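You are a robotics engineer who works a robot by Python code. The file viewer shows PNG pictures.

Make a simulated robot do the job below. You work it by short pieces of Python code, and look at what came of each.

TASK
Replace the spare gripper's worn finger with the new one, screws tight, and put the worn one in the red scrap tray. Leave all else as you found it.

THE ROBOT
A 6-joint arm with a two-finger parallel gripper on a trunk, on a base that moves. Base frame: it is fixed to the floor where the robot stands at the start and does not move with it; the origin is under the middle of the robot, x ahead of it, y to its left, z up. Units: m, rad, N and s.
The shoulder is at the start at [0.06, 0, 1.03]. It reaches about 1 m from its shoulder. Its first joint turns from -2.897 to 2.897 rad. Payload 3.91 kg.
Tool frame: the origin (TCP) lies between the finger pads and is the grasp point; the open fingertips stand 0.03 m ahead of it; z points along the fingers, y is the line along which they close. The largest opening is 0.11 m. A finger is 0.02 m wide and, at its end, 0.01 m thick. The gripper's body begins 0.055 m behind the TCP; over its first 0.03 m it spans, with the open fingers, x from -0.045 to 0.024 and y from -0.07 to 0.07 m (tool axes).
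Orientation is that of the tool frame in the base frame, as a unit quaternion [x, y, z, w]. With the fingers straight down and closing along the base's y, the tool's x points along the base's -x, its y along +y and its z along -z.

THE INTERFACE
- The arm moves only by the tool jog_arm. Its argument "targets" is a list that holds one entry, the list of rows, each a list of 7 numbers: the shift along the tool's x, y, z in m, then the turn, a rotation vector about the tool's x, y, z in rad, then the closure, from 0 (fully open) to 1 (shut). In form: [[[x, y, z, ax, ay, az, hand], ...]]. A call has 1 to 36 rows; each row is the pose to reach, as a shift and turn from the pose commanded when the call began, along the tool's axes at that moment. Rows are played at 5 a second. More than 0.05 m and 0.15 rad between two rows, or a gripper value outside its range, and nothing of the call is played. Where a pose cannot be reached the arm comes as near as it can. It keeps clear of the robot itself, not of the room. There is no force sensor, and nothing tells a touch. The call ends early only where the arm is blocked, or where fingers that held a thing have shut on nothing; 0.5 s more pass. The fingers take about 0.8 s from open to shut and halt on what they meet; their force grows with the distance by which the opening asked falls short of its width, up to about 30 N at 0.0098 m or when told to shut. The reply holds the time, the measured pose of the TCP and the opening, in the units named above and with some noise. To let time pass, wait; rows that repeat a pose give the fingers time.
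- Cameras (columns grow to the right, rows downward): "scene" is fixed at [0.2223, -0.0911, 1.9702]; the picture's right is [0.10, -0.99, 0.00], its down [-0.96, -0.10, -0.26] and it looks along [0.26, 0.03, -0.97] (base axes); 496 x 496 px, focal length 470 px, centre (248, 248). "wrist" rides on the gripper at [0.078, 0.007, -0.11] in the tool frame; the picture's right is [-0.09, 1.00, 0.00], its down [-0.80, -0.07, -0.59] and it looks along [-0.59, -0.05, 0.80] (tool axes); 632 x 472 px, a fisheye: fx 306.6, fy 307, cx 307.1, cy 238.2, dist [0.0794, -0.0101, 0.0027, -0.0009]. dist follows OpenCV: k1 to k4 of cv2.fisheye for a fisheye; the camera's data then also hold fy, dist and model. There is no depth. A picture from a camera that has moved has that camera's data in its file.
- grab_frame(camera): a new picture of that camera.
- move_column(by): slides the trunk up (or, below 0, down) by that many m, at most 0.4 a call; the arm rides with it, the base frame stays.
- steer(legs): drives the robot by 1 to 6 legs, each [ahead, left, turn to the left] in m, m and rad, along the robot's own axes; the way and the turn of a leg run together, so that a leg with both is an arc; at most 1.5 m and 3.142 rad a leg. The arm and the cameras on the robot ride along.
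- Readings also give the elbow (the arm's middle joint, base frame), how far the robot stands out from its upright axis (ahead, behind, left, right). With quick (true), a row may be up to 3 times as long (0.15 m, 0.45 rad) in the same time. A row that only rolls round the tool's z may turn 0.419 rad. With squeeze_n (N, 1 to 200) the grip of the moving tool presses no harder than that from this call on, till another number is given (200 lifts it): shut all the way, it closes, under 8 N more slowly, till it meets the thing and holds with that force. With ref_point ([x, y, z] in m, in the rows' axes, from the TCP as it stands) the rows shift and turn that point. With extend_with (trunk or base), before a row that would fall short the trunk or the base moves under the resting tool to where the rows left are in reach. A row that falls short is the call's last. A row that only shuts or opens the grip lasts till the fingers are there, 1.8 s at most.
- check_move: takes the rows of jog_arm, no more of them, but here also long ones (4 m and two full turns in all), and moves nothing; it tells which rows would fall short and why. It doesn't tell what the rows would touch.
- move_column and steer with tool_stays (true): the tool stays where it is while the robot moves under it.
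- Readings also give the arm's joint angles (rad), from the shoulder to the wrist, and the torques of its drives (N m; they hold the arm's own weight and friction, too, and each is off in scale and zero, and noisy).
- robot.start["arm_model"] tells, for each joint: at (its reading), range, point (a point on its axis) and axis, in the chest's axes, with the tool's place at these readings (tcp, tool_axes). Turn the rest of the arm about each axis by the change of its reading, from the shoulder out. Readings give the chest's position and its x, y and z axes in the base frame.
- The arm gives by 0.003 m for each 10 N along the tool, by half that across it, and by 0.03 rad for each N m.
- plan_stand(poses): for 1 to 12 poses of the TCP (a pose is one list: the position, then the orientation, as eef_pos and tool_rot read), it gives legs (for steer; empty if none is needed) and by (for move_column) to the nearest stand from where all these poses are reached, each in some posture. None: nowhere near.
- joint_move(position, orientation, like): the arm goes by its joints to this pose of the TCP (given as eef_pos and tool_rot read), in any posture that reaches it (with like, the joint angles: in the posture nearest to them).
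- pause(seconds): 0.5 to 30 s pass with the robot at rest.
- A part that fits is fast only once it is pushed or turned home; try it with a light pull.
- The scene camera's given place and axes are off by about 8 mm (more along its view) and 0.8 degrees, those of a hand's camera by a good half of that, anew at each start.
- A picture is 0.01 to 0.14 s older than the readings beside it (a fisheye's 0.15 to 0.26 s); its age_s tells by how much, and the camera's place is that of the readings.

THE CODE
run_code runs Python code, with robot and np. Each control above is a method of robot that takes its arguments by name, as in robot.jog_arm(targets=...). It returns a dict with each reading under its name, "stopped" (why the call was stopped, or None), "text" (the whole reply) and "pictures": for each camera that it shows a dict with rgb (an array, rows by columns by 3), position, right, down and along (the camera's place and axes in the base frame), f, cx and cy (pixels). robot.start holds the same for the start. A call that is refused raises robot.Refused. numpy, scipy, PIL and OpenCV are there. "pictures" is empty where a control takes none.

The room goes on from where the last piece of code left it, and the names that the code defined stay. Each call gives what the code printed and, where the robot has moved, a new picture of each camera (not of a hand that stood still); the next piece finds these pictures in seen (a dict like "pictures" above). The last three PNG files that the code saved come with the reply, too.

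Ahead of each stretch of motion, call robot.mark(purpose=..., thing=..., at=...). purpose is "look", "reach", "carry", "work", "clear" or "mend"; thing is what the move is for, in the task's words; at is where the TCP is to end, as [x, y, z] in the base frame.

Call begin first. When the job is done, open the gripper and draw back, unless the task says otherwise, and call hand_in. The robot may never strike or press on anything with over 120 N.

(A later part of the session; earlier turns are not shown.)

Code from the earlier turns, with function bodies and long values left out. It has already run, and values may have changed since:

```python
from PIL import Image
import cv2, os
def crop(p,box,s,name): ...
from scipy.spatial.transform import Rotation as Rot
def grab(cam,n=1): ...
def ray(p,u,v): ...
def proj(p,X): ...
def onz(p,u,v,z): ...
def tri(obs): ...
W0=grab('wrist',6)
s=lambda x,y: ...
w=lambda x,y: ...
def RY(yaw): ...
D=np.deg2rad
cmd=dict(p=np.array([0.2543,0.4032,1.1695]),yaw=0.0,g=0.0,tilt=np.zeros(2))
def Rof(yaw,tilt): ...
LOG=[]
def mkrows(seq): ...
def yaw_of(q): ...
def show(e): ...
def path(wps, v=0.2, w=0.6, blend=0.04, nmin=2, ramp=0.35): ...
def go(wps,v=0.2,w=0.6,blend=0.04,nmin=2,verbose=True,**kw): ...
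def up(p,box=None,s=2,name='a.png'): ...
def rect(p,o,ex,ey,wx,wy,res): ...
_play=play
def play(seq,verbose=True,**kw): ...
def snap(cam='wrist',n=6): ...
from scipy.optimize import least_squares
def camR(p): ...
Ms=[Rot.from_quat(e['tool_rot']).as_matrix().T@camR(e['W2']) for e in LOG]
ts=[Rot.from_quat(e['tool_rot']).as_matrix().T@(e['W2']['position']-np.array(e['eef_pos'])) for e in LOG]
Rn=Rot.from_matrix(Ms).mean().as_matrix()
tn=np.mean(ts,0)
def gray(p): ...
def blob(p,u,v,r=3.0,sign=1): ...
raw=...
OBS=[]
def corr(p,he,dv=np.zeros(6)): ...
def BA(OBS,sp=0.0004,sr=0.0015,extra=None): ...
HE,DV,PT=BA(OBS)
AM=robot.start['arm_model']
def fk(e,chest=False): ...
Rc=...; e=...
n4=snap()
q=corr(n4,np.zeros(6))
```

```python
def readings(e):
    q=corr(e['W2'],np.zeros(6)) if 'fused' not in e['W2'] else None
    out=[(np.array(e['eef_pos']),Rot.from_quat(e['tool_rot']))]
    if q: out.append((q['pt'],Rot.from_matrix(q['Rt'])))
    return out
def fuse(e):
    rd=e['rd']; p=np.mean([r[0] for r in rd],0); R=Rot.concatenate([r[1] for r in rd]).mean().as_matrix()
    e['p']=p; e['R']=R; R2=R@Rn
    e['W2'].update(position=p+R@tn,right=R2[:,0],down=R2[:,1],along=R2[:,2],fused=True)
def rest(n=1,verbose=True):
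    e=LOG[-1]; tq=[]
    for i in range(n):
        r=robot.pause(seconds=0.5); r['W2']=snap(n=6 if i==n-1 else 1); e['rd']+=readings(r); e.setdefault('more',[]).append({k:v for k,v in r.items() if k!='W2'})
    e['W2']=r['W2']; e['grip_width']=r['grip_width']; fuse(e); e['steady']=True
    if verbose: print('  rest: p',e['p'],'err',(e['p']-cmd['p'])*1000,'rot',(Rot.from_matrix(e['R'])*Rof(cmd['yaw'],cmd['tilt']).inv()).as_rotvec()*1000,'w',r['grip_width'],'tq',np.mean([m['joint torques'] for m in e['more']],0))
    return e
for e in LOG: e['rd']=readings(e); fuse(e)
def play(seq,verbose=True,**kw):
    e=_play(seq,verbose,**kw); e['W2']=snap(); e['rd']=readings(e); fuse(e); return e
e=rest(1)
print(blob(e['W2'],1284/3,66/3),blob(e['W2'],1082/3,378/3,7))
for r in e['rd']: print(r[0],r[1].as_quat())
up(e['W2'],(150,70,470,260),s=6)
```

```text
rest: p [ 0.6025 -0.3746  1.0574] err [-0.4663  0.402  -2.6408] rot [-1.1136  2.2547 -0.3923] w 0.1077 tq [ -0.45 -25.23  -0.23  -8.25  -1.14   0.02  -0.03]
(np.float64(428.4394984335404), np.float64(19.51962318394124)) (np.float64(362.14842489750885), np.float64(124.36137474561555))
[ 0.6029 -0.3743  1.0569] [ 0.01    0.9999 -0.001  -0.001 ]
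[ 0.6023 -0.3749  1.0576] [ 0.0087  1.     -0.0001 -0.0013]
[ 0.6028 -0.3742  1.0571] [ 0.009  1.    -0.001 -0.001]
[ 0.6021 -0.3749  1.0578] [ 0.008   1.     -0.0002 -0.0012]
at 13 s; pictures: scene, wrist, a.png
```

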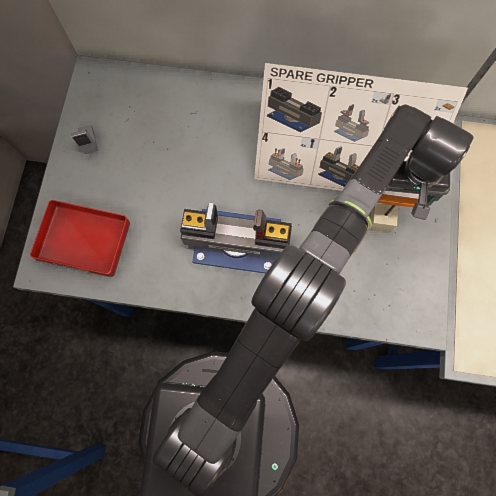

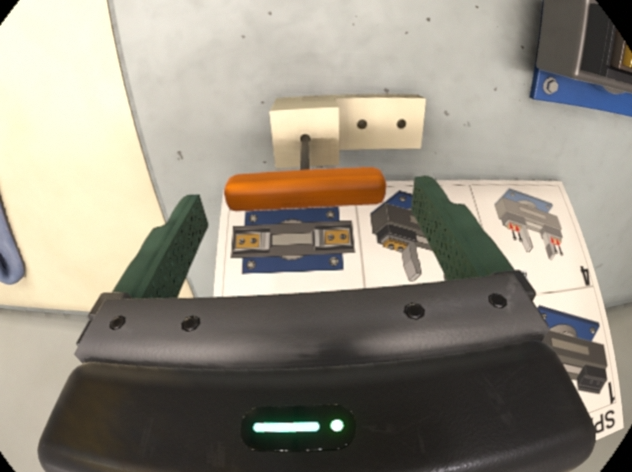

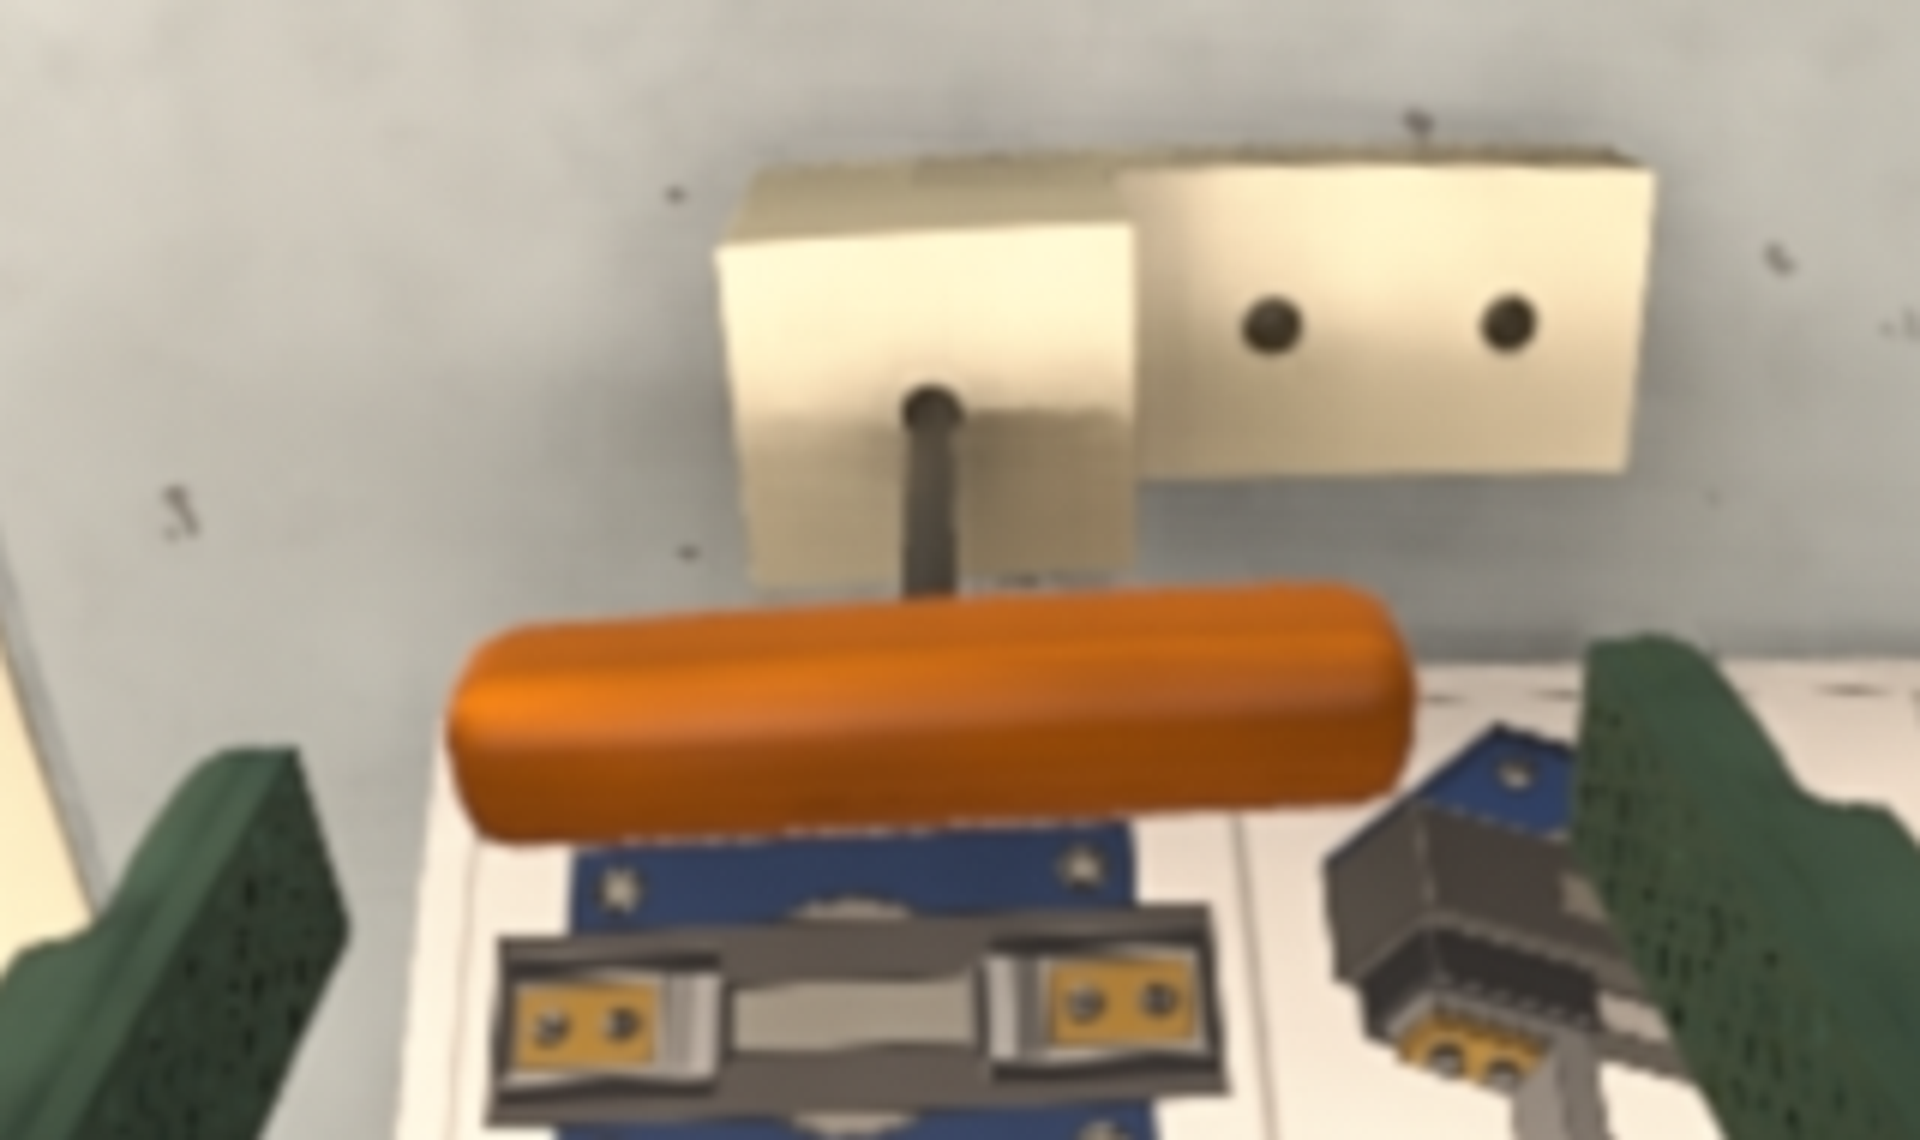

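```python
def g8(p): 
    g=gray(p); return np.clip(g/g.mean()*110,0,255).astype(np.uint8)
idx=[i for i,o in enumerate(OBS) if o[0]==4]
p0=np.array([[OBS[i][2]-.5,OBS[i][3]-.5] for i in idx],np.float32)
p1,st,er=cv2.calcOpticalFlowPyrLK(g8(LOG[4]['W']),g8(LOG[4]['W2']),p0,None,winSize=(13,13),maxLevel=1)
for j,i in enumerate(idx):
    n=OBS[i][1]; u,v=p1[j]+.5
    if len(n)==1:u,v=blob(LOG[4]['W2'],u,v,3.2)
    OBS[i]=(4,n,float(u),float(v),OBS[i][4])
FT=[(0.084,1,-1,661/3,577/3),(0.084,-1,-1,687/3,665/3),(0.084,1,1,1177/3,537/3),(0.073,1,-1,694/3,574/3),(0.073,-1,-1,717/3,662/3),(0.073,1,1,1143/3,538/3),(0.0501,1,-1,761/3,567/3),(0.0501,-1,-1,779/3,658/3),(0.0501,1,1,1076/3,542/3),(0.1077,1,-1,199.5,194.5),(0.1077,-1,-1,208.5,224.2),(0.1077,1,1,414.5,177.8)]
def toolcam(he):
    R2=Rot.from_rotvec(he[3:6]).as_matrix()@Rn; q={k:W0[k] for k in('f','fy','cx','cy','dist','model')}; q.update(position=tn+he[:3],right=R2[:,0],down=R2[:,1],along=R2[:,2]); return q
LAG={}
prev=dict(p=np.array([0.2543,0.4032,1.1695]),yaw=0)
for i,fr in zip((0,1,2,3),(0.016,0.031,0.002,0.041)):
    c=LOG[i]['cmd']; LAG[i]=fr*np.r_[prev['p']-c['p'],0,0,prev['yaw']-c['yaw']]; prev=c
def BA(OBS,sp=0.0004,sr=0.001,ft=True):
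    names=sorted({o[1] for o in OBS}); views=sorted({o[0] for o in OBS}); nv=len(views)
    X0=np.array([tri([(LOG[o[0]]['W2'],o[2],o[3]) for o in OBS if o[1]==n])[0] for n in names])
    byv={v:[o for o in OBS if o[0]==v] for v in views}; F=np.array(FT)
    ix={v:[names.index(o[1]) for o in byv[v]] for v in views}; uv={v:np.array([o[2:5] for o in byv[v]]) for v in views}
    def unpack(x):
        dv=x[8:8+7*nv].reshape(-1,7); return x[:6],x[6:8],dv,x[8+7*nv:].reshape(-1,3)
    def dvv(dv,i): return dv[i,:6]+LAG.get(views[i],np.zeros(6))*(dv[i,6]*100+0.15)
    def res(x):
        he,f,dv,X=unpack(x); r=[]
        for i,vv in enumerate(views):
            q=corr(LOG[vv]['W2'],he,dvv(dv,i))
            r.append(((proj(q,X[ix[vv]])-uv[vv][:,:2])/uv[vv][:,2:]).ravel())
        zs=np.array([X[i,2] for i,n in enumerate(names) if len(n)==1])
        r+= [he/np.array([.003]*3+[.006]*3),(dv/np.array([sp]*3+[sr]*3+[0.002])).ravel(),(zs-zs.mean())/0.0002,f/np.array([0.001,0.0005])]
        if ft: r.append(((proj(toolcam(he),np.c_[F[:,1]*(0.01+f[0]),F[:,2]*(F[:,0]/2+f[1]),0.03+0*F[:,0]])-F[:,3:5])/0.8).ravel())
        return np.concatenate(r)
    o=least_squares(res,np.r_[np.zeros(8+7*nv),X0.ravel()],loss='soft_l1',x_scale=0.001)
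    x=o.x; sd=np.sqrt(np.diag(np.linalg.inv(o.jac.T@o.jac))); r=res(x); i=0
    for vv in views:
        for ob in byv[vv]:
            if np.hypot(*r[i:i+2])>3: print('resid',ob[:2],r[i:i+2]*ob[4])
            i+=2
    he,f,dv,X=unpack(x)
    print('rms',np.sqrt(np.mean(r[:i]**2)),'he',he*1000,'sd',sd[:6]*1000,'f',f*1000,'lag',dv[:4,6]*100+.15)
    if ft: print('ft',r[-24:]*.8)
    return he,{v:dvv(dv,i) for i,v in enumerate(views)},dict(zip(names,X))
HE,DV,PT=BA(OBS,ft=False); print(PT['a'],PT['h1'],PT['sOut'])
HE,DV,PT=BA(OBS)
for k,v in DV.items(): print(k,v*1000)
for k in ('a','h1','h2','k1','k2','k3','k4','k5','sOut','bFR','bBR'): print(k,PT[k])
def V(i): return corr(LOG[i]['W2'],HE,DV.get(i if i>=0 else len(LOG)+i,np.zeros(6)))
print('keyhole',onz(V(4),150+932/6,70+412/6,PT['k1'][2]))
```

```text
resid (4, 'k3') [3.8032 0.1568]
rms 0.8555500776299206 he [-1.0872 -0.6807 -0.0567 -5.0482  4.7581  0.573 ] sd [0.6961 0.677  2.9992 1.8506 1.8124 1.6995] f [0. 0.] lag [0.3396 0.2879 0.1675 0.2325]
[ 0.5122 -0.2524  0.8639] [ 0.6064 -0.3227  0.8855] [ 0.5145 -0.1324  1.0051]
resid (4, 'k3') [3.8685 0.1524]
rms 0.8602841653909669 he [-1.4736 -0.9998  2.244  -4.9733  5.362  -0.2134] sd [0.6101 0.2938 0.8489 1.543  1.6941 1.5616] f [-0.9317  1.408 ] lag [0.3675 0.2948 0.1609 0.2032]
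ft [ 0.8811  0.1914  0.0367  0.3287 -0.527  -0.4387  0.1006  0.1135 -0.2645  0.4866  0.1022 -0.1474 -0.4493  0.2535 -0.3126  0.0689 -0.1758 -0.0494  0.3133
  0.3844  0.163  -0.3968 -0.0851 -0.4449]
0 [-0.8875  2.3138  0.2824 -0.052  -0.4043 -1.4251]
1 [-1.1293  1.0928 -0.1044  0.0089  2.9026 -5.6913]
2 [ 0.2184  0.0011  0.0864  0.1424 -0.5107 -0.7945]
3 [-0.4706  0.8637 -0.5877 -0.2494  0.1754 -2.347 ]
4 [ 0.1487  0.1971  1.2357 -0.0537 -0.098   1.0811]
a [ 0.5125 -0.2524  0.8615]
h1 [ 0.6067 -0.3227  0.8832]
h2 [ 0.6085 -0.2849  0.8834]
k1 [ 0.5778 -0.4016  0.9185]
k2 [ 0.5806 -0.3461  0.9194]
k3 [ 0.6307 -0.3495  0.9172]
k4 [ 0.5849 -0.2602  0.8788]
k5 [ 0.6343 -0.2634  0.8817]
sOut [ 0.5148 -0.1324  1.0027]
bFR [ 0.4648 -0.1087  0.8745]
bBR [ 0.5689 -0.1152  0.8764]
keyhole [ 0.6046 -0.3758  0.9185]
at 13 s; pictures: none, as the robot has not moved
```

```python
OBS=[o for o in OBS if o[:2]!=(4,'k3')]
HE,DV,PT=BA(OBS)
def contour(score,thr,seed,S=4):
    big=cv2.resize(score.astype(np.float32),None,fx=S,fy=S,interpolation=cv2.INTER_CUBIC); m=(big>thr).astype(np.uint8)
    n,lab=cv2.connectedComponents(m); m=(lab==lab[int(seed[1]*S),int(seed[0]*S)]).astype(np.uint8)
    c=max(cv2.findContours(m,cv2.RETR_EXTERNAL,cv2.CHAIN_APPROX_NONE)[0],key=len)[:,0]
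    return (c+0.5)/S
def orange(p):
    f=p['rgb'].astype(np.float32); return (f[...,0]-f[...,2])/(f[...,0]+20)
rays=[]
for i,seed in ((2,(180,60)),(3,(300,160)),(4,(300,190)),(1,(20,90))):
    c=contour(orange(V(i)),0.45,seed)[::12]; c=c[(c[:,0]>3)&(c[:,1]>3)]
    rays+=[np.r_[ray(V(i),*q)[0],ray(V(i),*q)[1]] for q in c]; print(i,len(c))
rays=np.array(rays)
def boxres(x,rays):
    R=Rot.from_rotvec([x[4],0,x[3]]).as_matrix(); o=(rays[:,:3]-x[:3])@R; d=rays[:,3:]@R
    t0=-(o*d).sum(1); ts=t0[:,None]+np.linspace(-0.05,0.05,201); Q=np.abs(o[:,None]+ts[...,None]*d[:,None])-(x[5:8]-x[8])
    return (np.linalg.norm(np.maximum(Q,0),axis=2)+np.minimum(Q.max(2),0)-x[8]).min(1)*1000
o=least_squares(boxres,[0.604,-0.375,1.01,0,0,0.009,0.045,0.01,0.005],args=(rays,),loss='soft_l1',f_scale=0.3,x_scale=0.001,diff_step=None); print(o.x,np.std(o.fun))
HB=o.x
print('keyhole',onz(V(4),150+932/6,70+412/6,PT['k1'][2]),PT['k1'],PT['k2'])
```

```text
rms 0.5663893873787229 he [-1.5335 -1.0266  2.2955 -5.0832  5.5306 -0.2734] sd [0.6072 0.2934 0.8428 1.541  1.6925 1.5577] f [-0.9374  1.3892] lag [0.358  0.2833 0.161  0.2064]
ft [ 0.8841  0.19    0.0355  0.3271 -0.518  -0.4393  0.1091  0.1116 -0.2603  0.4845  0.1071 -0.1479 -0.429   0.2507 -0.297   0.0657 -0.1804 -0.0494  0.3047
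  0.3842  0.1505 -0.3971 -0.0676 -0.4457]
2 74
3 109
4 121
1 48
[ 0.6039 -0.3758  1.0117 -0.0478  0.0047  0.0089  0.0446  0.01    0.006 ] 1.5786693273359491
keyhole [ 0.6046 -0.3758  0.9185] [ 0.5778 -0.4015  0.9185] [ 0.5806 -0.3461  0.9194]
at 13 s; pictures: none, as the robot has not moved
```

```python
KEYHOME=dict(p=np.array([0.6046,-0.3760,1.019]),yaw=D(-2.7))
robot.mark(purpose='reach',thing='hex key',at=KEYHOME['p'].tolist())
seq=path([(KEYHOME['p'],KEYHOME['yaw'],0.0)],v=0.06)
seq+=[(KEYHOME['p'],KEYHOME['yaw'],0.16,np.zeros(2)),(KEYHOME['p'],KEYHOME['yaw'],1.0,np.zeros(2))]
e=play(seq); e=rest(1)
up(e['W2'],(150,70,470,300),s=5)
```

```text
#5 t=16.5 pos [ 0.6051 -0.375   1.0171] err mm [ 0.5  1.  -1.9] yaw -2.8/-2.7 z [-0.0039  0.0041] w 0.0896 
    q [0.506, 0.915, 0.0, 0.82, 0.002, 1.408, -0.459] tq [-0.27, -24.52, -0.49, -8.25, -1.19, 0.06, 0.01]
  rest: p [ 0.6044 -0.3753  1.0173] err [-0.1951  0.6732 -1.7246] rot [ 3.4511  2.7843 -0.6754] w 0.0896 tq [ -0.28 -24.58  -0.93  -7.81  -1.18   0.07   0.01]
at 17 s; pictures: scene, wrist, a.png
```

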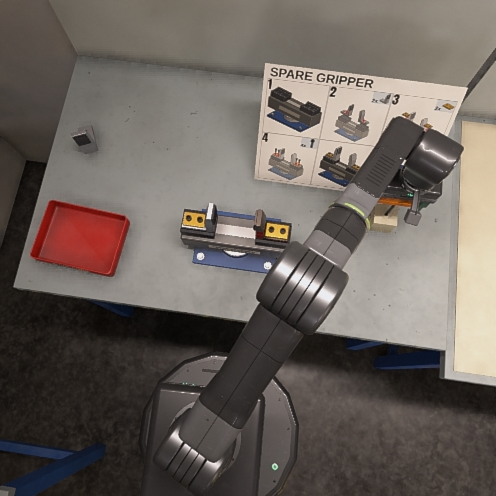

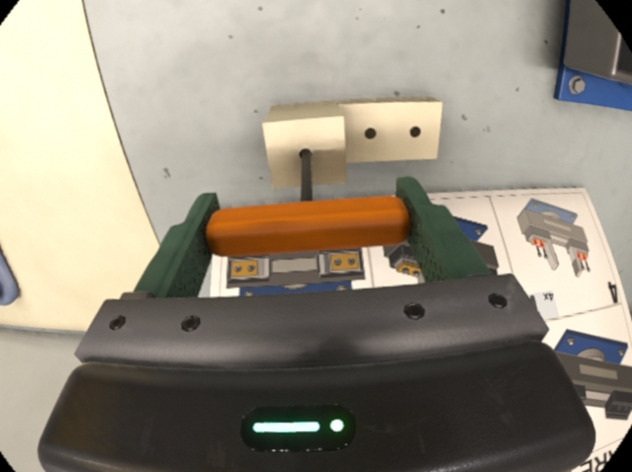

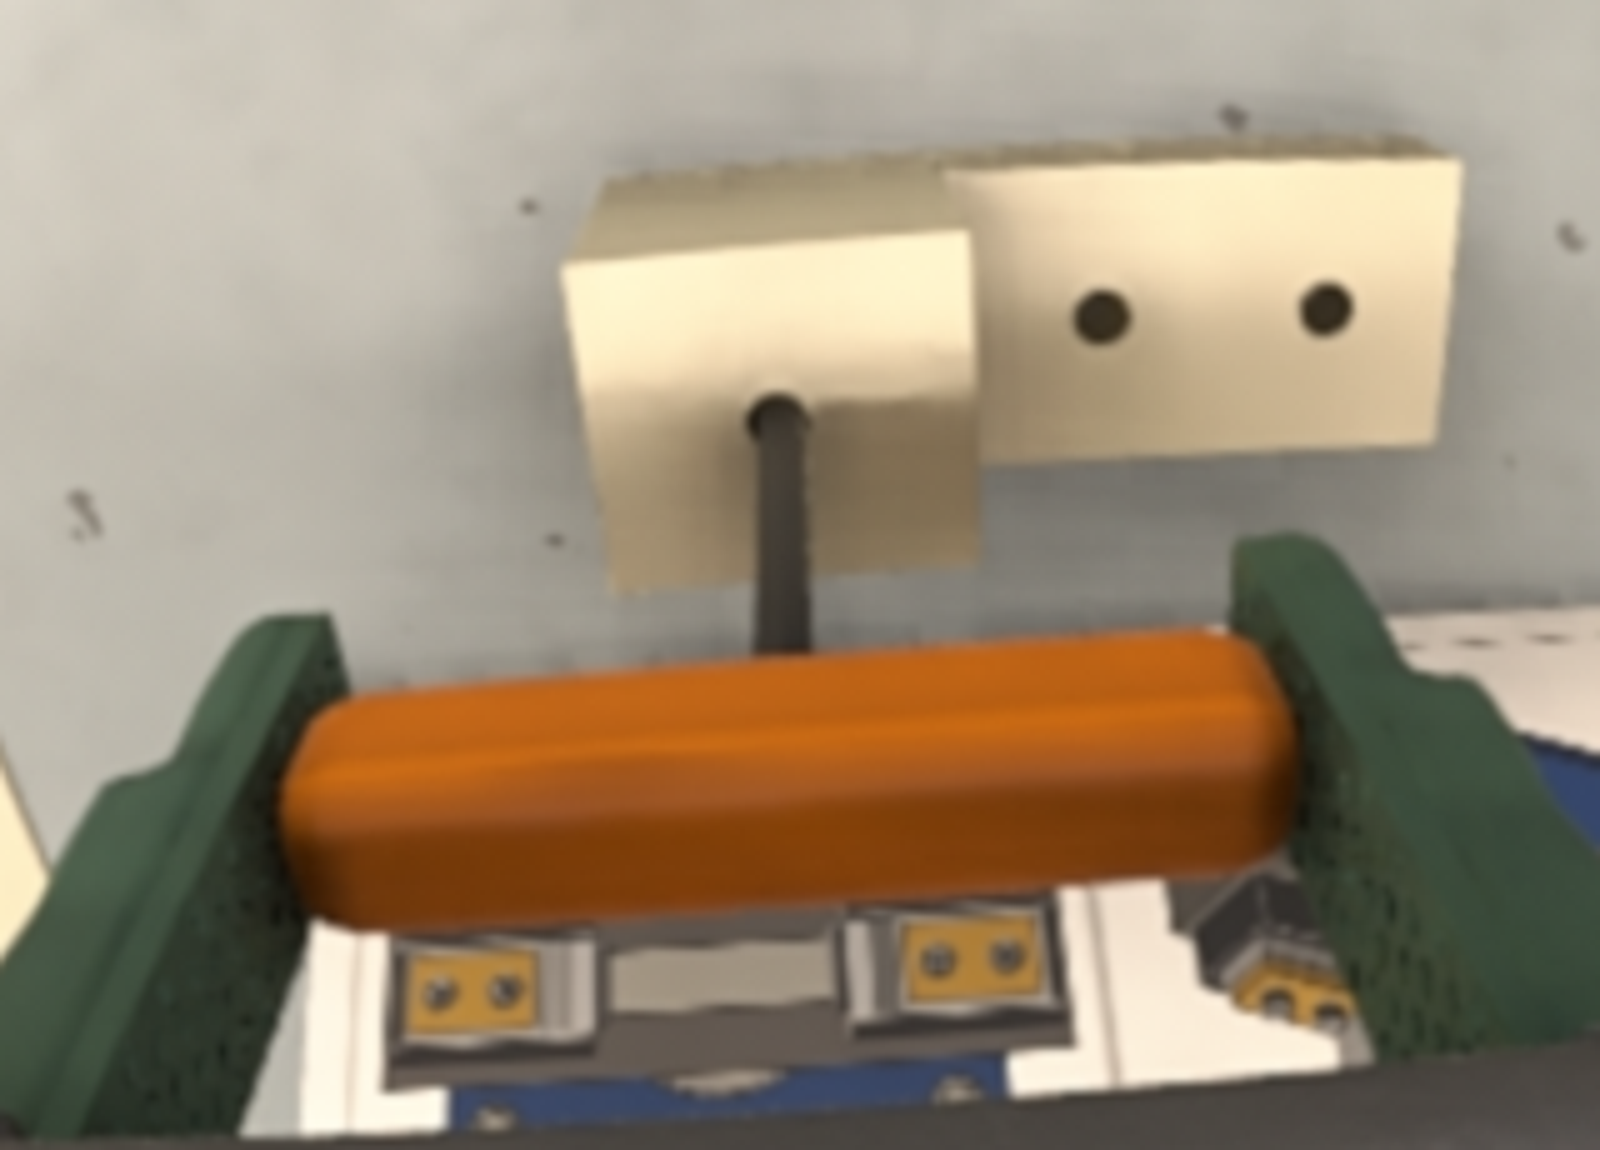

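```python
def mkrows(seq):
    Rc=Rof(cmd['yaw'],cmd['tilt']); rows=[]
    for p,yaw,g,t in seq:
        d=Rc.inv().apply(np.array(p)-cmd['p'])
        rv=np.array([0,0,-(yaw-cmd['yaw'])]) if np.allclose(t,cmd['tilt']) else (Rc.inv()*Rof(yaw,t)).as_rotvec()
        rows.append([float(x) for x in (*d,*rv,min(1,max(0,g)))])
    return rows
robot.mark(purpose='carry',thing='hex key to the outer screw',at=[0.5148,-0.1324,1.172])
e=go([((0.6046,-0.376,1.10),None,1),((0.585,-0.32,1.18),D(-55),1),((0.5148,-0.1324,1.172),D(-177),1)],v=0.12,w=0.72,blend=0.025)
e=rest(1)
up(e['W2'],(230,70,390,210),s=9)
```

```text
#6 t=23.4 pos [ 0.5139 -0.1315  1.1709] err mm [-0.9  0.9 -1.1] yaw -176.7/-177.0 z [-0.0039 -0.0041] w 0.0896 
    q [0.143, 0.375, 0.0, 1.255, -0.003, 1.513, 2.943] tq [0.38, -14.48, -0.33, -8.6, -1.3, -0.01, 0.0]
  rest: p [ 0.5136 -0.1314  1.1719] err [-1.1739  1.0225 -0.0584] rot [-2.9014  3.7585  4.75  ] w 0.0896 tq [ -0.03 -14.7   -0.67  -8.68  -1.31  -0.08  -0.02]
at 24 s; pictures: scene, wrist, a.png
```

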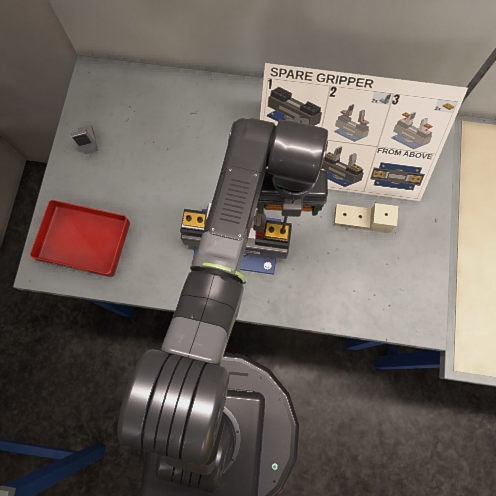

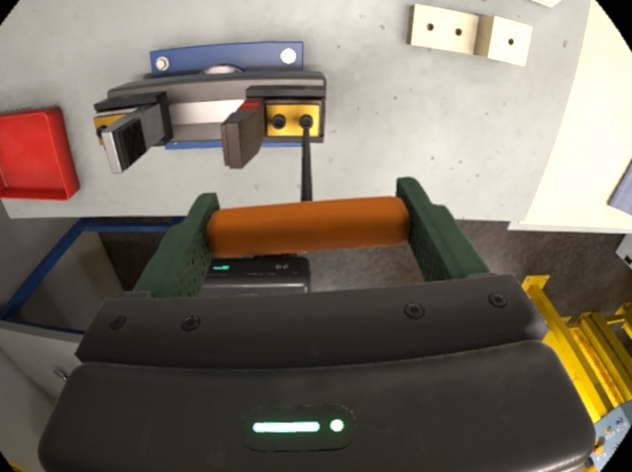

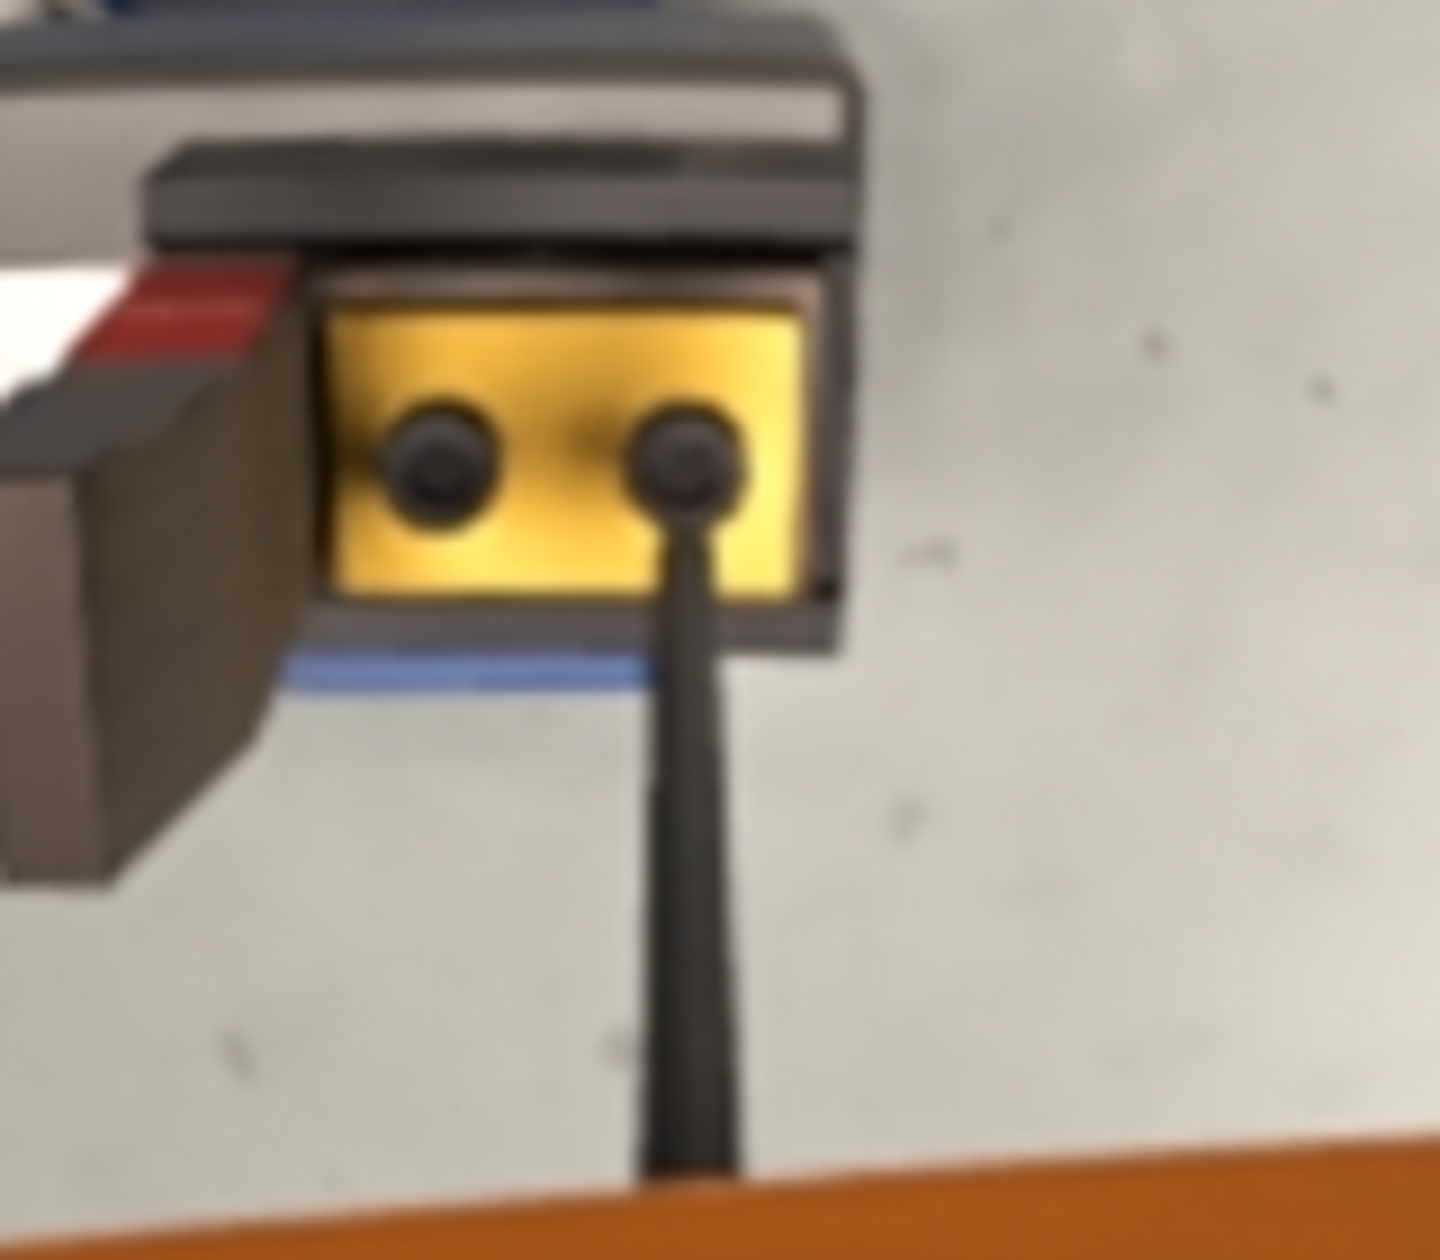

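```python
def addobs(i,names,tol=2.0,verbose=True):
    global OBS
    OBS=[o for o in OBS if not(o[0]==i and o[1] in names)]
    q=V(i)
    for n in names:
        u,v=proj(q,PT[n])[0]
        if not(8<u<624 and 8<v<290): continue
        dist=np.linalg.norm(PT[n]-q['position'])
        if len(n)==1: b=blob(q,u,v,3.2); sg=0.2
        elif n[0]=='h': b=blob(q,u,v,max(4.1,0.0045*307/dist+2.2)); sg=0.25
        elif n[:2]=='ss': b=blob(q,u,v,4.05); sg=0.35
        d=np.hypot(b[0]-u,b[1]-v)
        if verbose: print(n,np.round([u,v,b[0]-u,b[1]-v],1),end='; ')
        if d<tol: OBS.append((i,n,b[0],b[1],sg))
    print()
addobs(5,['b','e','f','m','p','q','o','h1','h2','ss1','ss2','ss3','ss4'])
addobs(6,['a','b','c','d','e','f','m','n','o','p','q','k','h1','h2'],tol=2.5)
OBS+=[(6,'sOut',230+686/9,70+470/9,0.5),(6,'sIn',230+437/9,70+472/9,0.5),(1,'sIn',907/3,523/3,0.5),(0,'sIn',380/2.5,549/2.5,0.7),
      (6,'pl1',230+801/9,70+316/9,0.5),(6,'pl2',230+797/9,70+601/9,0.5),(1,'pl1',778/3,456/3,0.5),(1,'pl2',853/3,382/3,0.5),(0,'pl1',312/2.5,554/2.5,0.7),(0,'pl2',307/2.5,498/2.5,0.7)]
HE,DV,PT=BA(OBS)
for k in ('a','h1','h2','sOut','sIn','pl1','pl2'): print(k,PT[k])
print(DV[5]*1000,DV[6]*1000)
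def zoom(p,c,h=16,s=30,lo=0,hi=130,name='a.png',marks=[]):
    x0=int(c[0]-h);y0=int(c[1]-h); f=p['rgbf'][y0:y0+2*h,x0:x0+2*h]
    im=np.clip((cv2.resize(f,None,fx=s,fy=s,interpolation=cv2.INTER_CUBIC)-lo)/(hi-lo)*255,0,255).astype(np.uint8).copy()
    for m in marks:
        for u,v in np.atleast_2d(m): cv2.circle(im,(int((u-x0)*s),int((v-y0)*s)),2,(0,255,0),-1)
    if name: Image.fromarray(im).save(name)
    return im
def circ(c,r,n=40): a=np.linspace(0,2*np.pi,n,endpoint=False); return np.array(c)+r*np.c_[np.cos(a),np.sin(a),0*a]
zoom(V(6),(296,126),28,22,marks=[proj(V(6),circ(PT['sOut'],0.006)),proj(V(6),circ(PT['sIn'],0.006)),proj(toolcam(HE),[[0,0,z] for z in np.arange(0.1,0.161,0.01)])]);
```

```text
b [418.7  26.7  -0.3   0.2]; e [517.8  89.6  -0.4   0. ]; f [464.4 117.8  -0.4  -0.1]; m [546.5  41.9  -0.5   0.1]; p [255.8 111.6   0.   -0.2]; q [261.2 178.4  -0.2  -0.3]; o [230.5  37.1   0.1  -0.2]; h1 [370.7 133.8  -0.2  -0.4]; h2 [415.6 132.1  -0.3  -0.3]; ss1 [238.6 270.    0.1  -0.5]; ss2 [251.6 269.1   0.2  -0.7]; ss3 [338.4 263.3  -0.5  -0.4]; ss4 [352.  262.2  -0.1  -0.4]; 
a [395.4  98.4  -0.2  -0.3]; b [411.3  89.7  -0.1  -0.1]; c [377.1 113.6  -0.2  -0.2]; d [358.6 108.5  -0.2  -0.1]; e [338.9  46.7  -0.2  -0.1]; f [382.7  27.1  -0.2  -0. ]; m [316.9  82.7   0.1   4.6]; n [487.  113.9  -0.1  -0.1]; o [504.6 104.3  -0.1  -0.1]; p [507.9  59.9  -1.8   3.5]; q [518.8  16.7  -0.1  -0.3]; k [432.6 158.5  -0.1  -0.3]; h1 [458.5  32.1  -0.   -0. ]; h2 [430.5  27.2  -0.   -0.1]; 
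rms 0.5749691514980035 he [-1.9023 -1.0628  2.7492 -4.6012  6.3365 -1.2392] sd [0.4392 0.2306 0.6049 0.9269 1.182  1.3199] f [-0.9536  1.24  ] lag [0.6685 0.297  0.1519 0.1532]
ft [ 0.8831  0.0936  0.0118  0.3067 -0.4646 -0.3528  0.1476  0.0224 -0.2472  0.4718  0.1208 -0.0709 -0.3049  0.1772 -0.2045  0.0694 -0.2516  0.0085  0.2232
  0.2734  0.0512 -0.4338  0.0671 -0.3382]
a [ 0.5124 -0.2523  0.8599]
h1 [ 0.6068 -0.3227  0.8818]
h2 [ 0.6086 -0.2847  0.8819]
sOut [ 0.5158 -0.1318  1.0001]
sIn [ 0.5168 -0.1066  0.9999]
pl1 [ 0.5292 -0.1439  0.9908]
pl2 [ 0.4992 -0.1425  0.9924]
[-0.0264  0.1085  0.1541  0.0526  0.0183  0.8006] [-0.1879  0.0341  0.1025  0.0282 -0.0862  0.0101]
at 24 s; pictures: a.png
```

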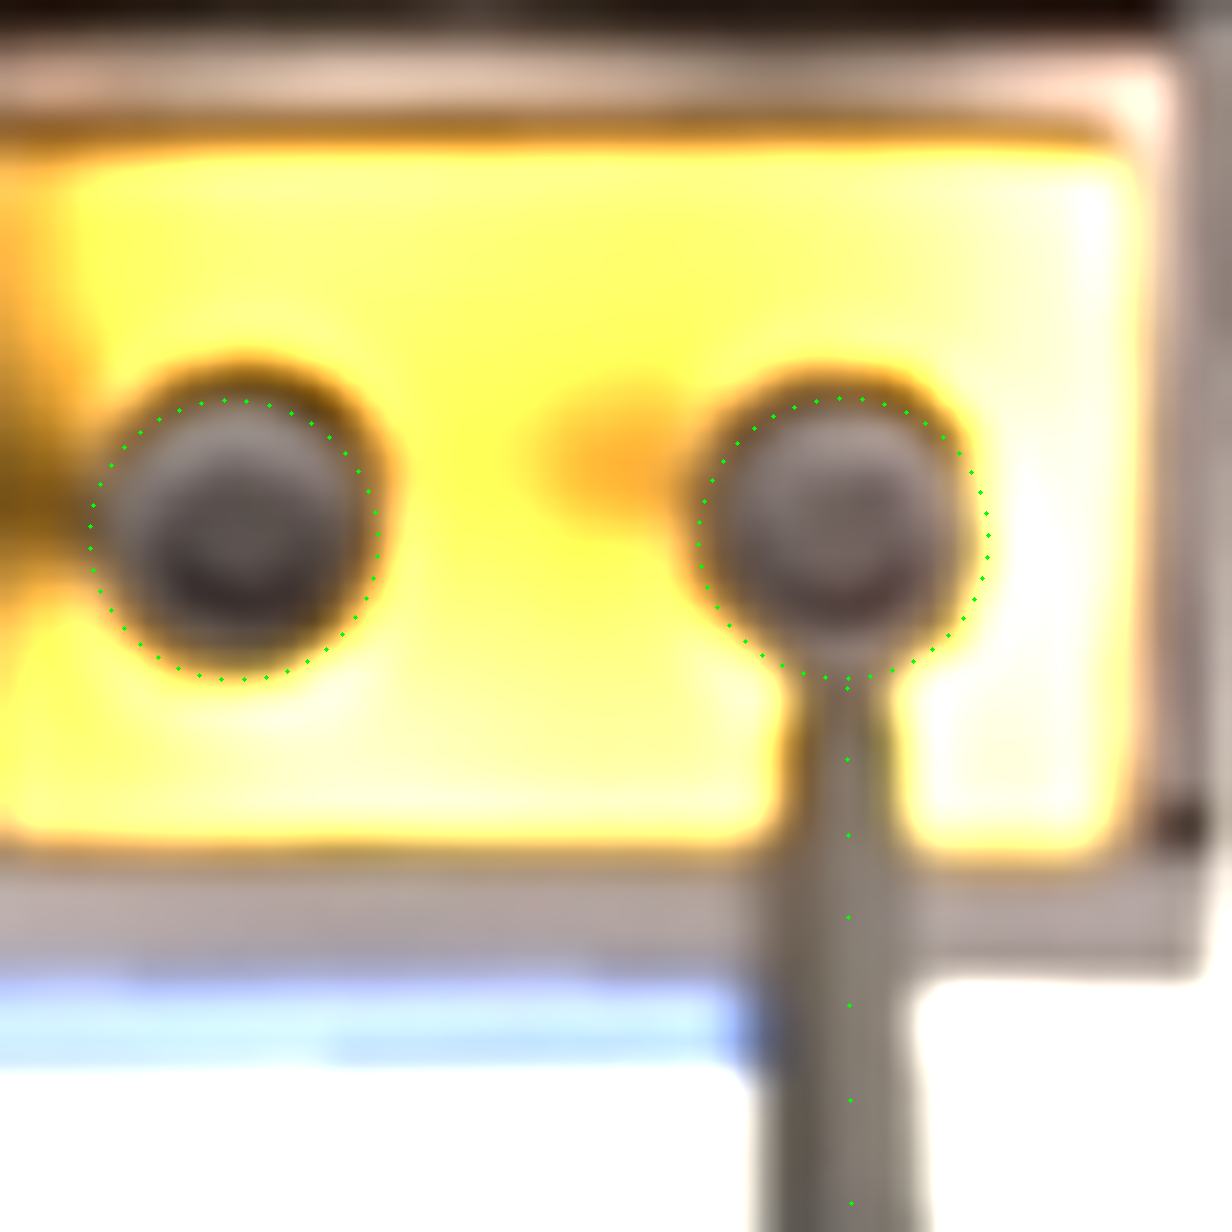

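```python
TIP=np.array([-0.0003,-0.00035,0.153])
def tipw(i=-1): q=V(i); return q['pt']+q['Rt']@TIP
robot.mark(purpose='work',thing='outer screw of the worn finger',at=[0.5158,-0.1318,1.148])
e=go([((0.5173,-0.1324,1.160),None,1)],v=0.03); e=rest(1)
i=len(LOG)-1
addobs(i,['a','b','c','d','e','f','n','o','q','k','h1','h2'],tol=2.5)
HE,DV,PT=BA(OBS,ft=True)
print(tipw(),PT['sOut'],DV[i]*1000)
zoom(V(i),(296,126),28,22,hi=180,marks=[proj(V(i),circ(PT['sOut'],0.006)),proj(V(i),circ(PT['sIn'],0.006)),proj(V(i),circ(tipw(),0.003,16))]);
```

```text
#7 t=25.2 pos [ 0.5162 -0.1305  1.1587] err mm [-1.1  1.9 -1.3] yaw -176.7/-177.0 z [-0.0039 -0.0021] w 0.0896 
    q [0.141, 0.387, 0.0, 1.276, -0.003, 1.482, 2.944] tq [-0.25, -15.37, -0.05, -9.02, -1.31, 0.03, 0.07]
  rest: p [ 0.5162 -0.1308  1.1592] err [-1.1303  1.6485 -0.8225] rot [-2.5675  5.1881  5.1418] w 0.0896 tq [  0.12 -14.89  -0.16  -8.92  -1.29  -0.07  -0.02]
a [398.1 101.8  -0.2   0.3]; b [414.5  93.   -0.1   0.3]; c [379.3 117.4  -0.    0.2]; d [360.4 112.1  -0.2   0.2]; e [340.4  48.7  -0.3   0.4]; f [385.4  28.6  -0.3   0.4]; n [491.4 117.8  -0.1   0.2]; o [509.3 108.   -0.2   0.1]; q [524.4  18.4  -0.3   0.2]; k [435.6 163.1  -0.1   0.2]; h1 [463.4  34.2  -0.2   0.3]; h2 [434.7  29.   -0.2   0.4]; 
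rms 0.5515144027686066 he [-1.8598 -1.0809  2.6461 -4.7288  6.4331 -1.3808] sd [0.4144 0.2234 0.5739 0.8368 1.1077 1.2917] f [-0.9453  1.2652] lag [0.6736 0.2994 0.1517 0.1545]
ft [ 0.8785  0.0881  0.0041  0.3109 -0.4865 -0.3453  0.1368  0.0182 -0.2609  0.477   0.1071 -0.0646 -0.3296  0.1759 -0.2314  0.0769 -0.2481  0.0121  0.2307
  0.265   0.0554 -0.4318  0.0279 -0.3284]
[ 0.5153 -0.1309  1.0062] [ 0.5158 -0.1318  1.0002] [ 0.1474 -0.0603  0.0585 -0.1747 -0.3065 -0.3173]
at 26 s; pictures: scene, wrist, a.png
```

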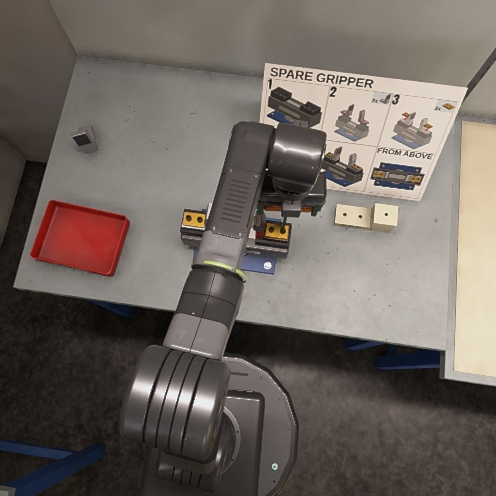

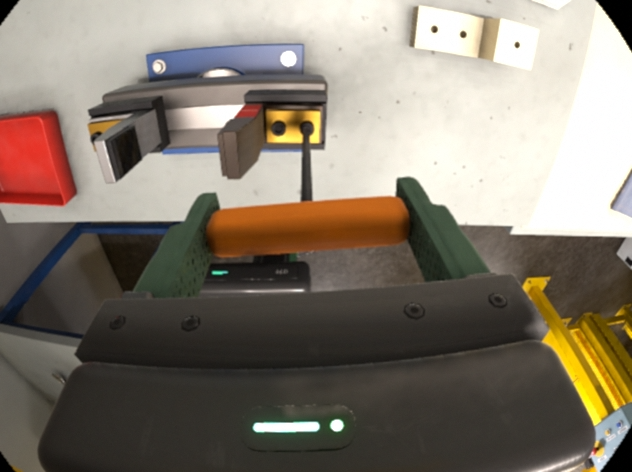

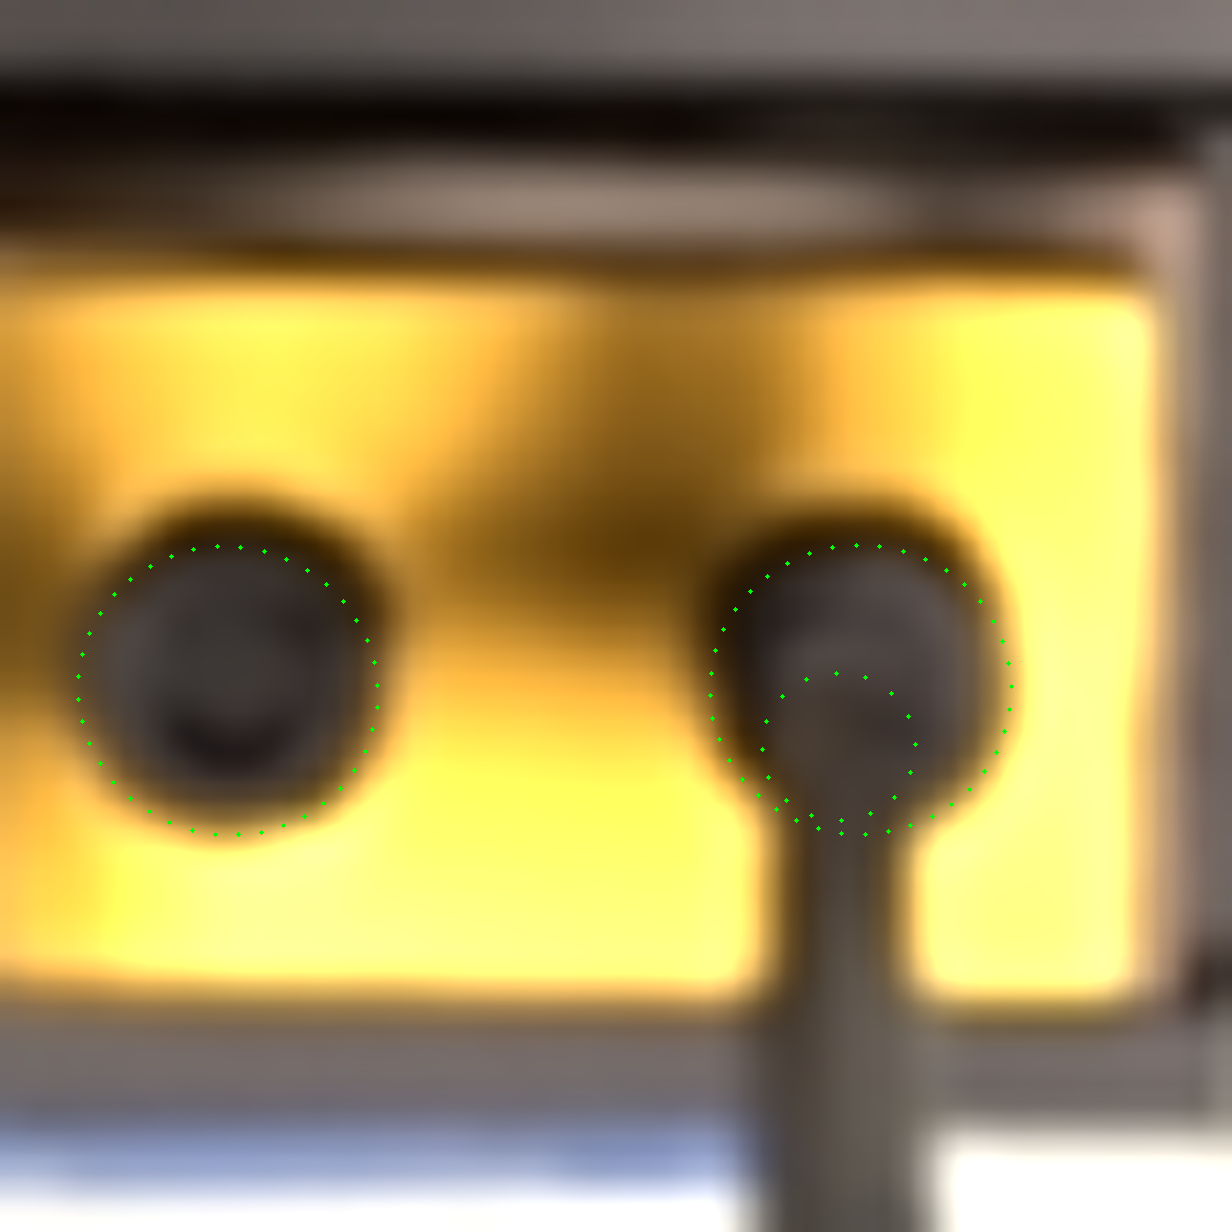

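```python
SPK=['a','b','c','d','e','f','n','o','q','k','h1','h2']
def pnp(i=-1,names=None,tol=1.5):
    i=i%len(LOG); q=corr(LOG[i]['W2'],HE); X=[];U=[]
    for n in names or SPK:
        u,v=proj(q,PT[n])[0]
        if not(8<u<624 and 8<v<180): continue
        dist=np.linalg.norm(PT[n]-q['position'])
        b=blob(q,u,v,3.2 if len(n)==1 else max(4.1,0.0045*307/dist+2.2))
        if np.hypot(b[0]-u,b[1]-v)<tol: X.append(PT[n]);U.append(b)
    if len(X)>=3:
        f=lambda d:np.r_[((proj(corr(LOG[i]['W2'],HE,d),np.array(X))-np.array(U))/0.2).ravel(),d/np.array([.0004]*3+[.001]*3)]
        DV[i]=least_squares(f,np.zeros(6),loss='soft_l1',x_scale=.001).x
    return len(X)
def look(name='a.png',hi=180):
    n=pnp(); print('  tip',tipw(),'n',n)
    return zoom(V(-1),(306,130),24,24,hi=hi,name=name,marks=[proj(V(-1),circ(PT['sOut'],0.006)),proj(V(-1),circ(PT['sIn'],0.006)),proj(V(-1),circ(tipw(),0.003,16))])
e=go([((0.5178,-0.1332,1.157),None,1),((0.5178,-0.1332,1.151),None,1)],v=0.012); e=rest(1); look();
```

```text
#8 t=27.5 pos [ 0.5175 -0.1324  1.1506] err mm [-0.3  0.8 -0.4] yaw -176.7/-177.0 z [-0.0039 -0.0021] w 0.0896 
    q [0.145, 0.394, 0.0, 1.29, -0.002, 1.459, 2.941] tq [-0.13, -14.7, -0.67, -8.56, -1.41, -0.28, -0.03]
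  rest: p [ 0.5169 -0.1319  1.1502] err [-0.9314  1.3368 -0.848 ] rot [-1.4252  4.5074  5.2995] w 0.0896 tq [  0.1  -14.83  -0.52  -8.5   -1.5   -0.18   0.  ]
  tip [ 0.5156 -0.1316  0.997 ] n 12
at 28 s; pictures: scene, wrist, a.png
```

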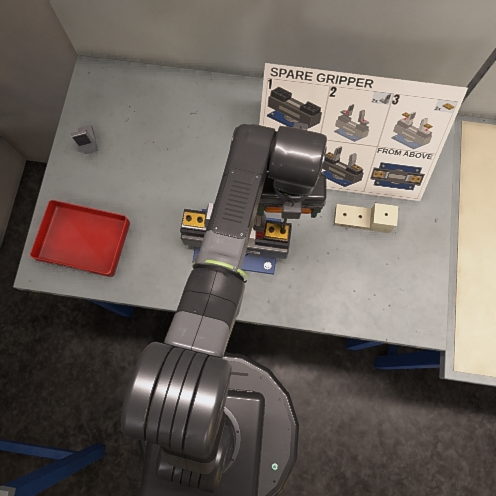

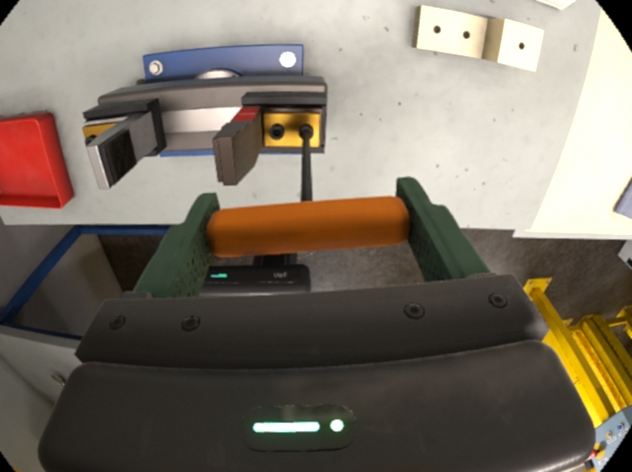

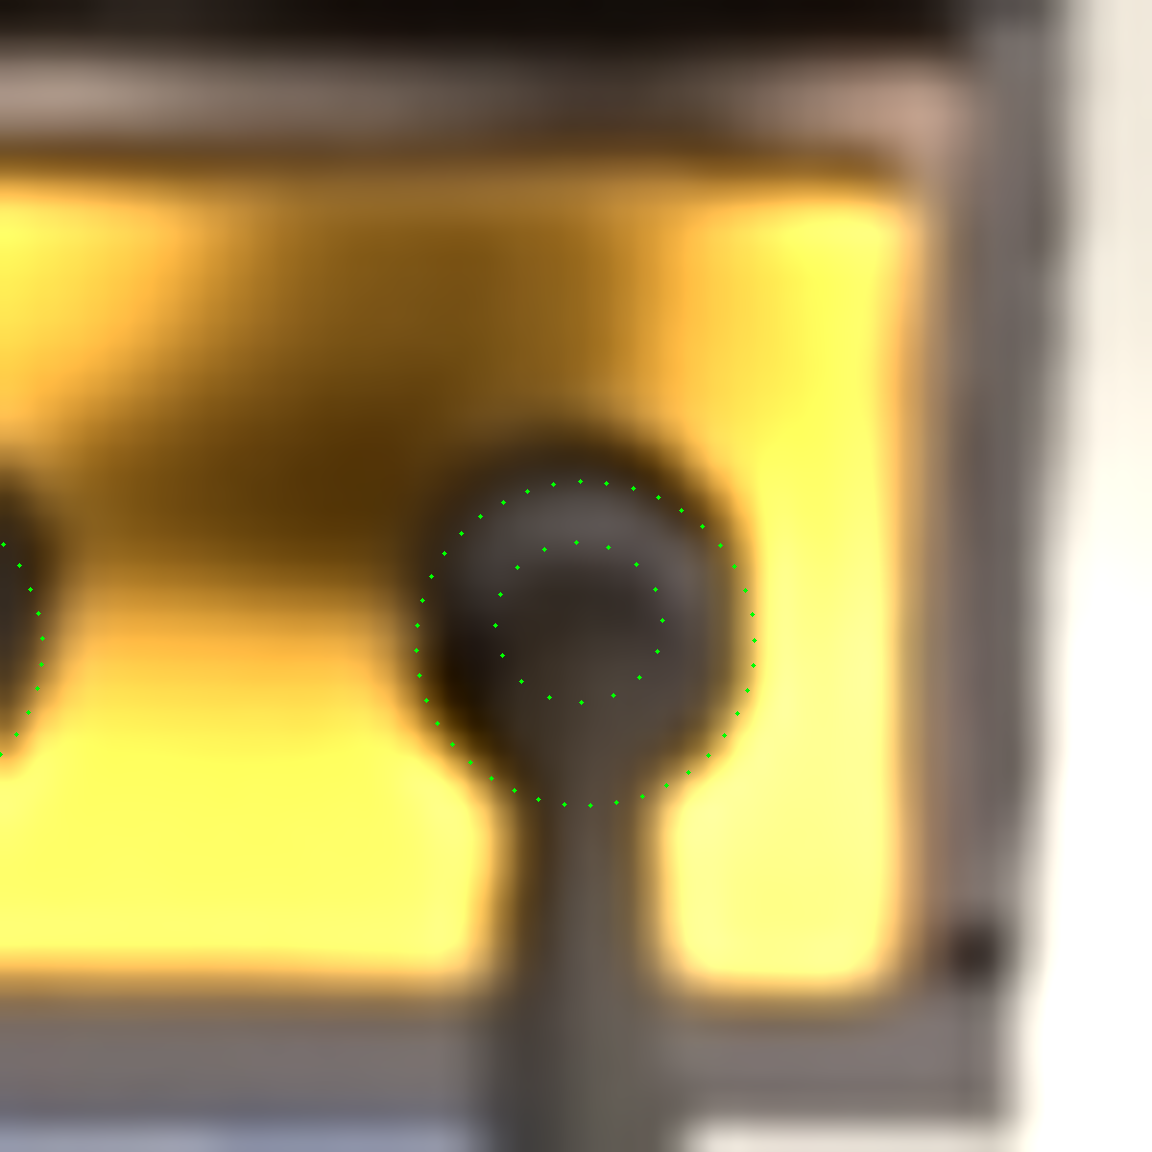

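```python
e=go([((0.5180,-0.1332,1.147),None,1)],v=0.012); e=rest(1); look();
```

```text
#9 t=28.8 pos [ 0.5177 -0.1326  1.1501] err mm [-0.3  0.6  3.1] yaw -176.7/-177.0 z [-0.006  -0.0002] w 0.0896 
    q [0.145, 0.398, 0.0, 1.288, 0.0, 1.461, 2.939] tq [-0.27, -11.76, -0.2, -6.79, -1.23, -0.35, 0.09]
  rest: p [ 0.5171 -0.1323  1.1502] err [-0.926   0.9416  3.1785] rot [0.376  7.0757 4.8599] w 0.0896 tq [  0.07 -11.93  -0.41  -6.77  -1.04  -0.33   0.  ]
  tip [ 0.5158 -0.1317  0.997 ] n 12
at 29 s; pictures: scene, wrist, a.png
```

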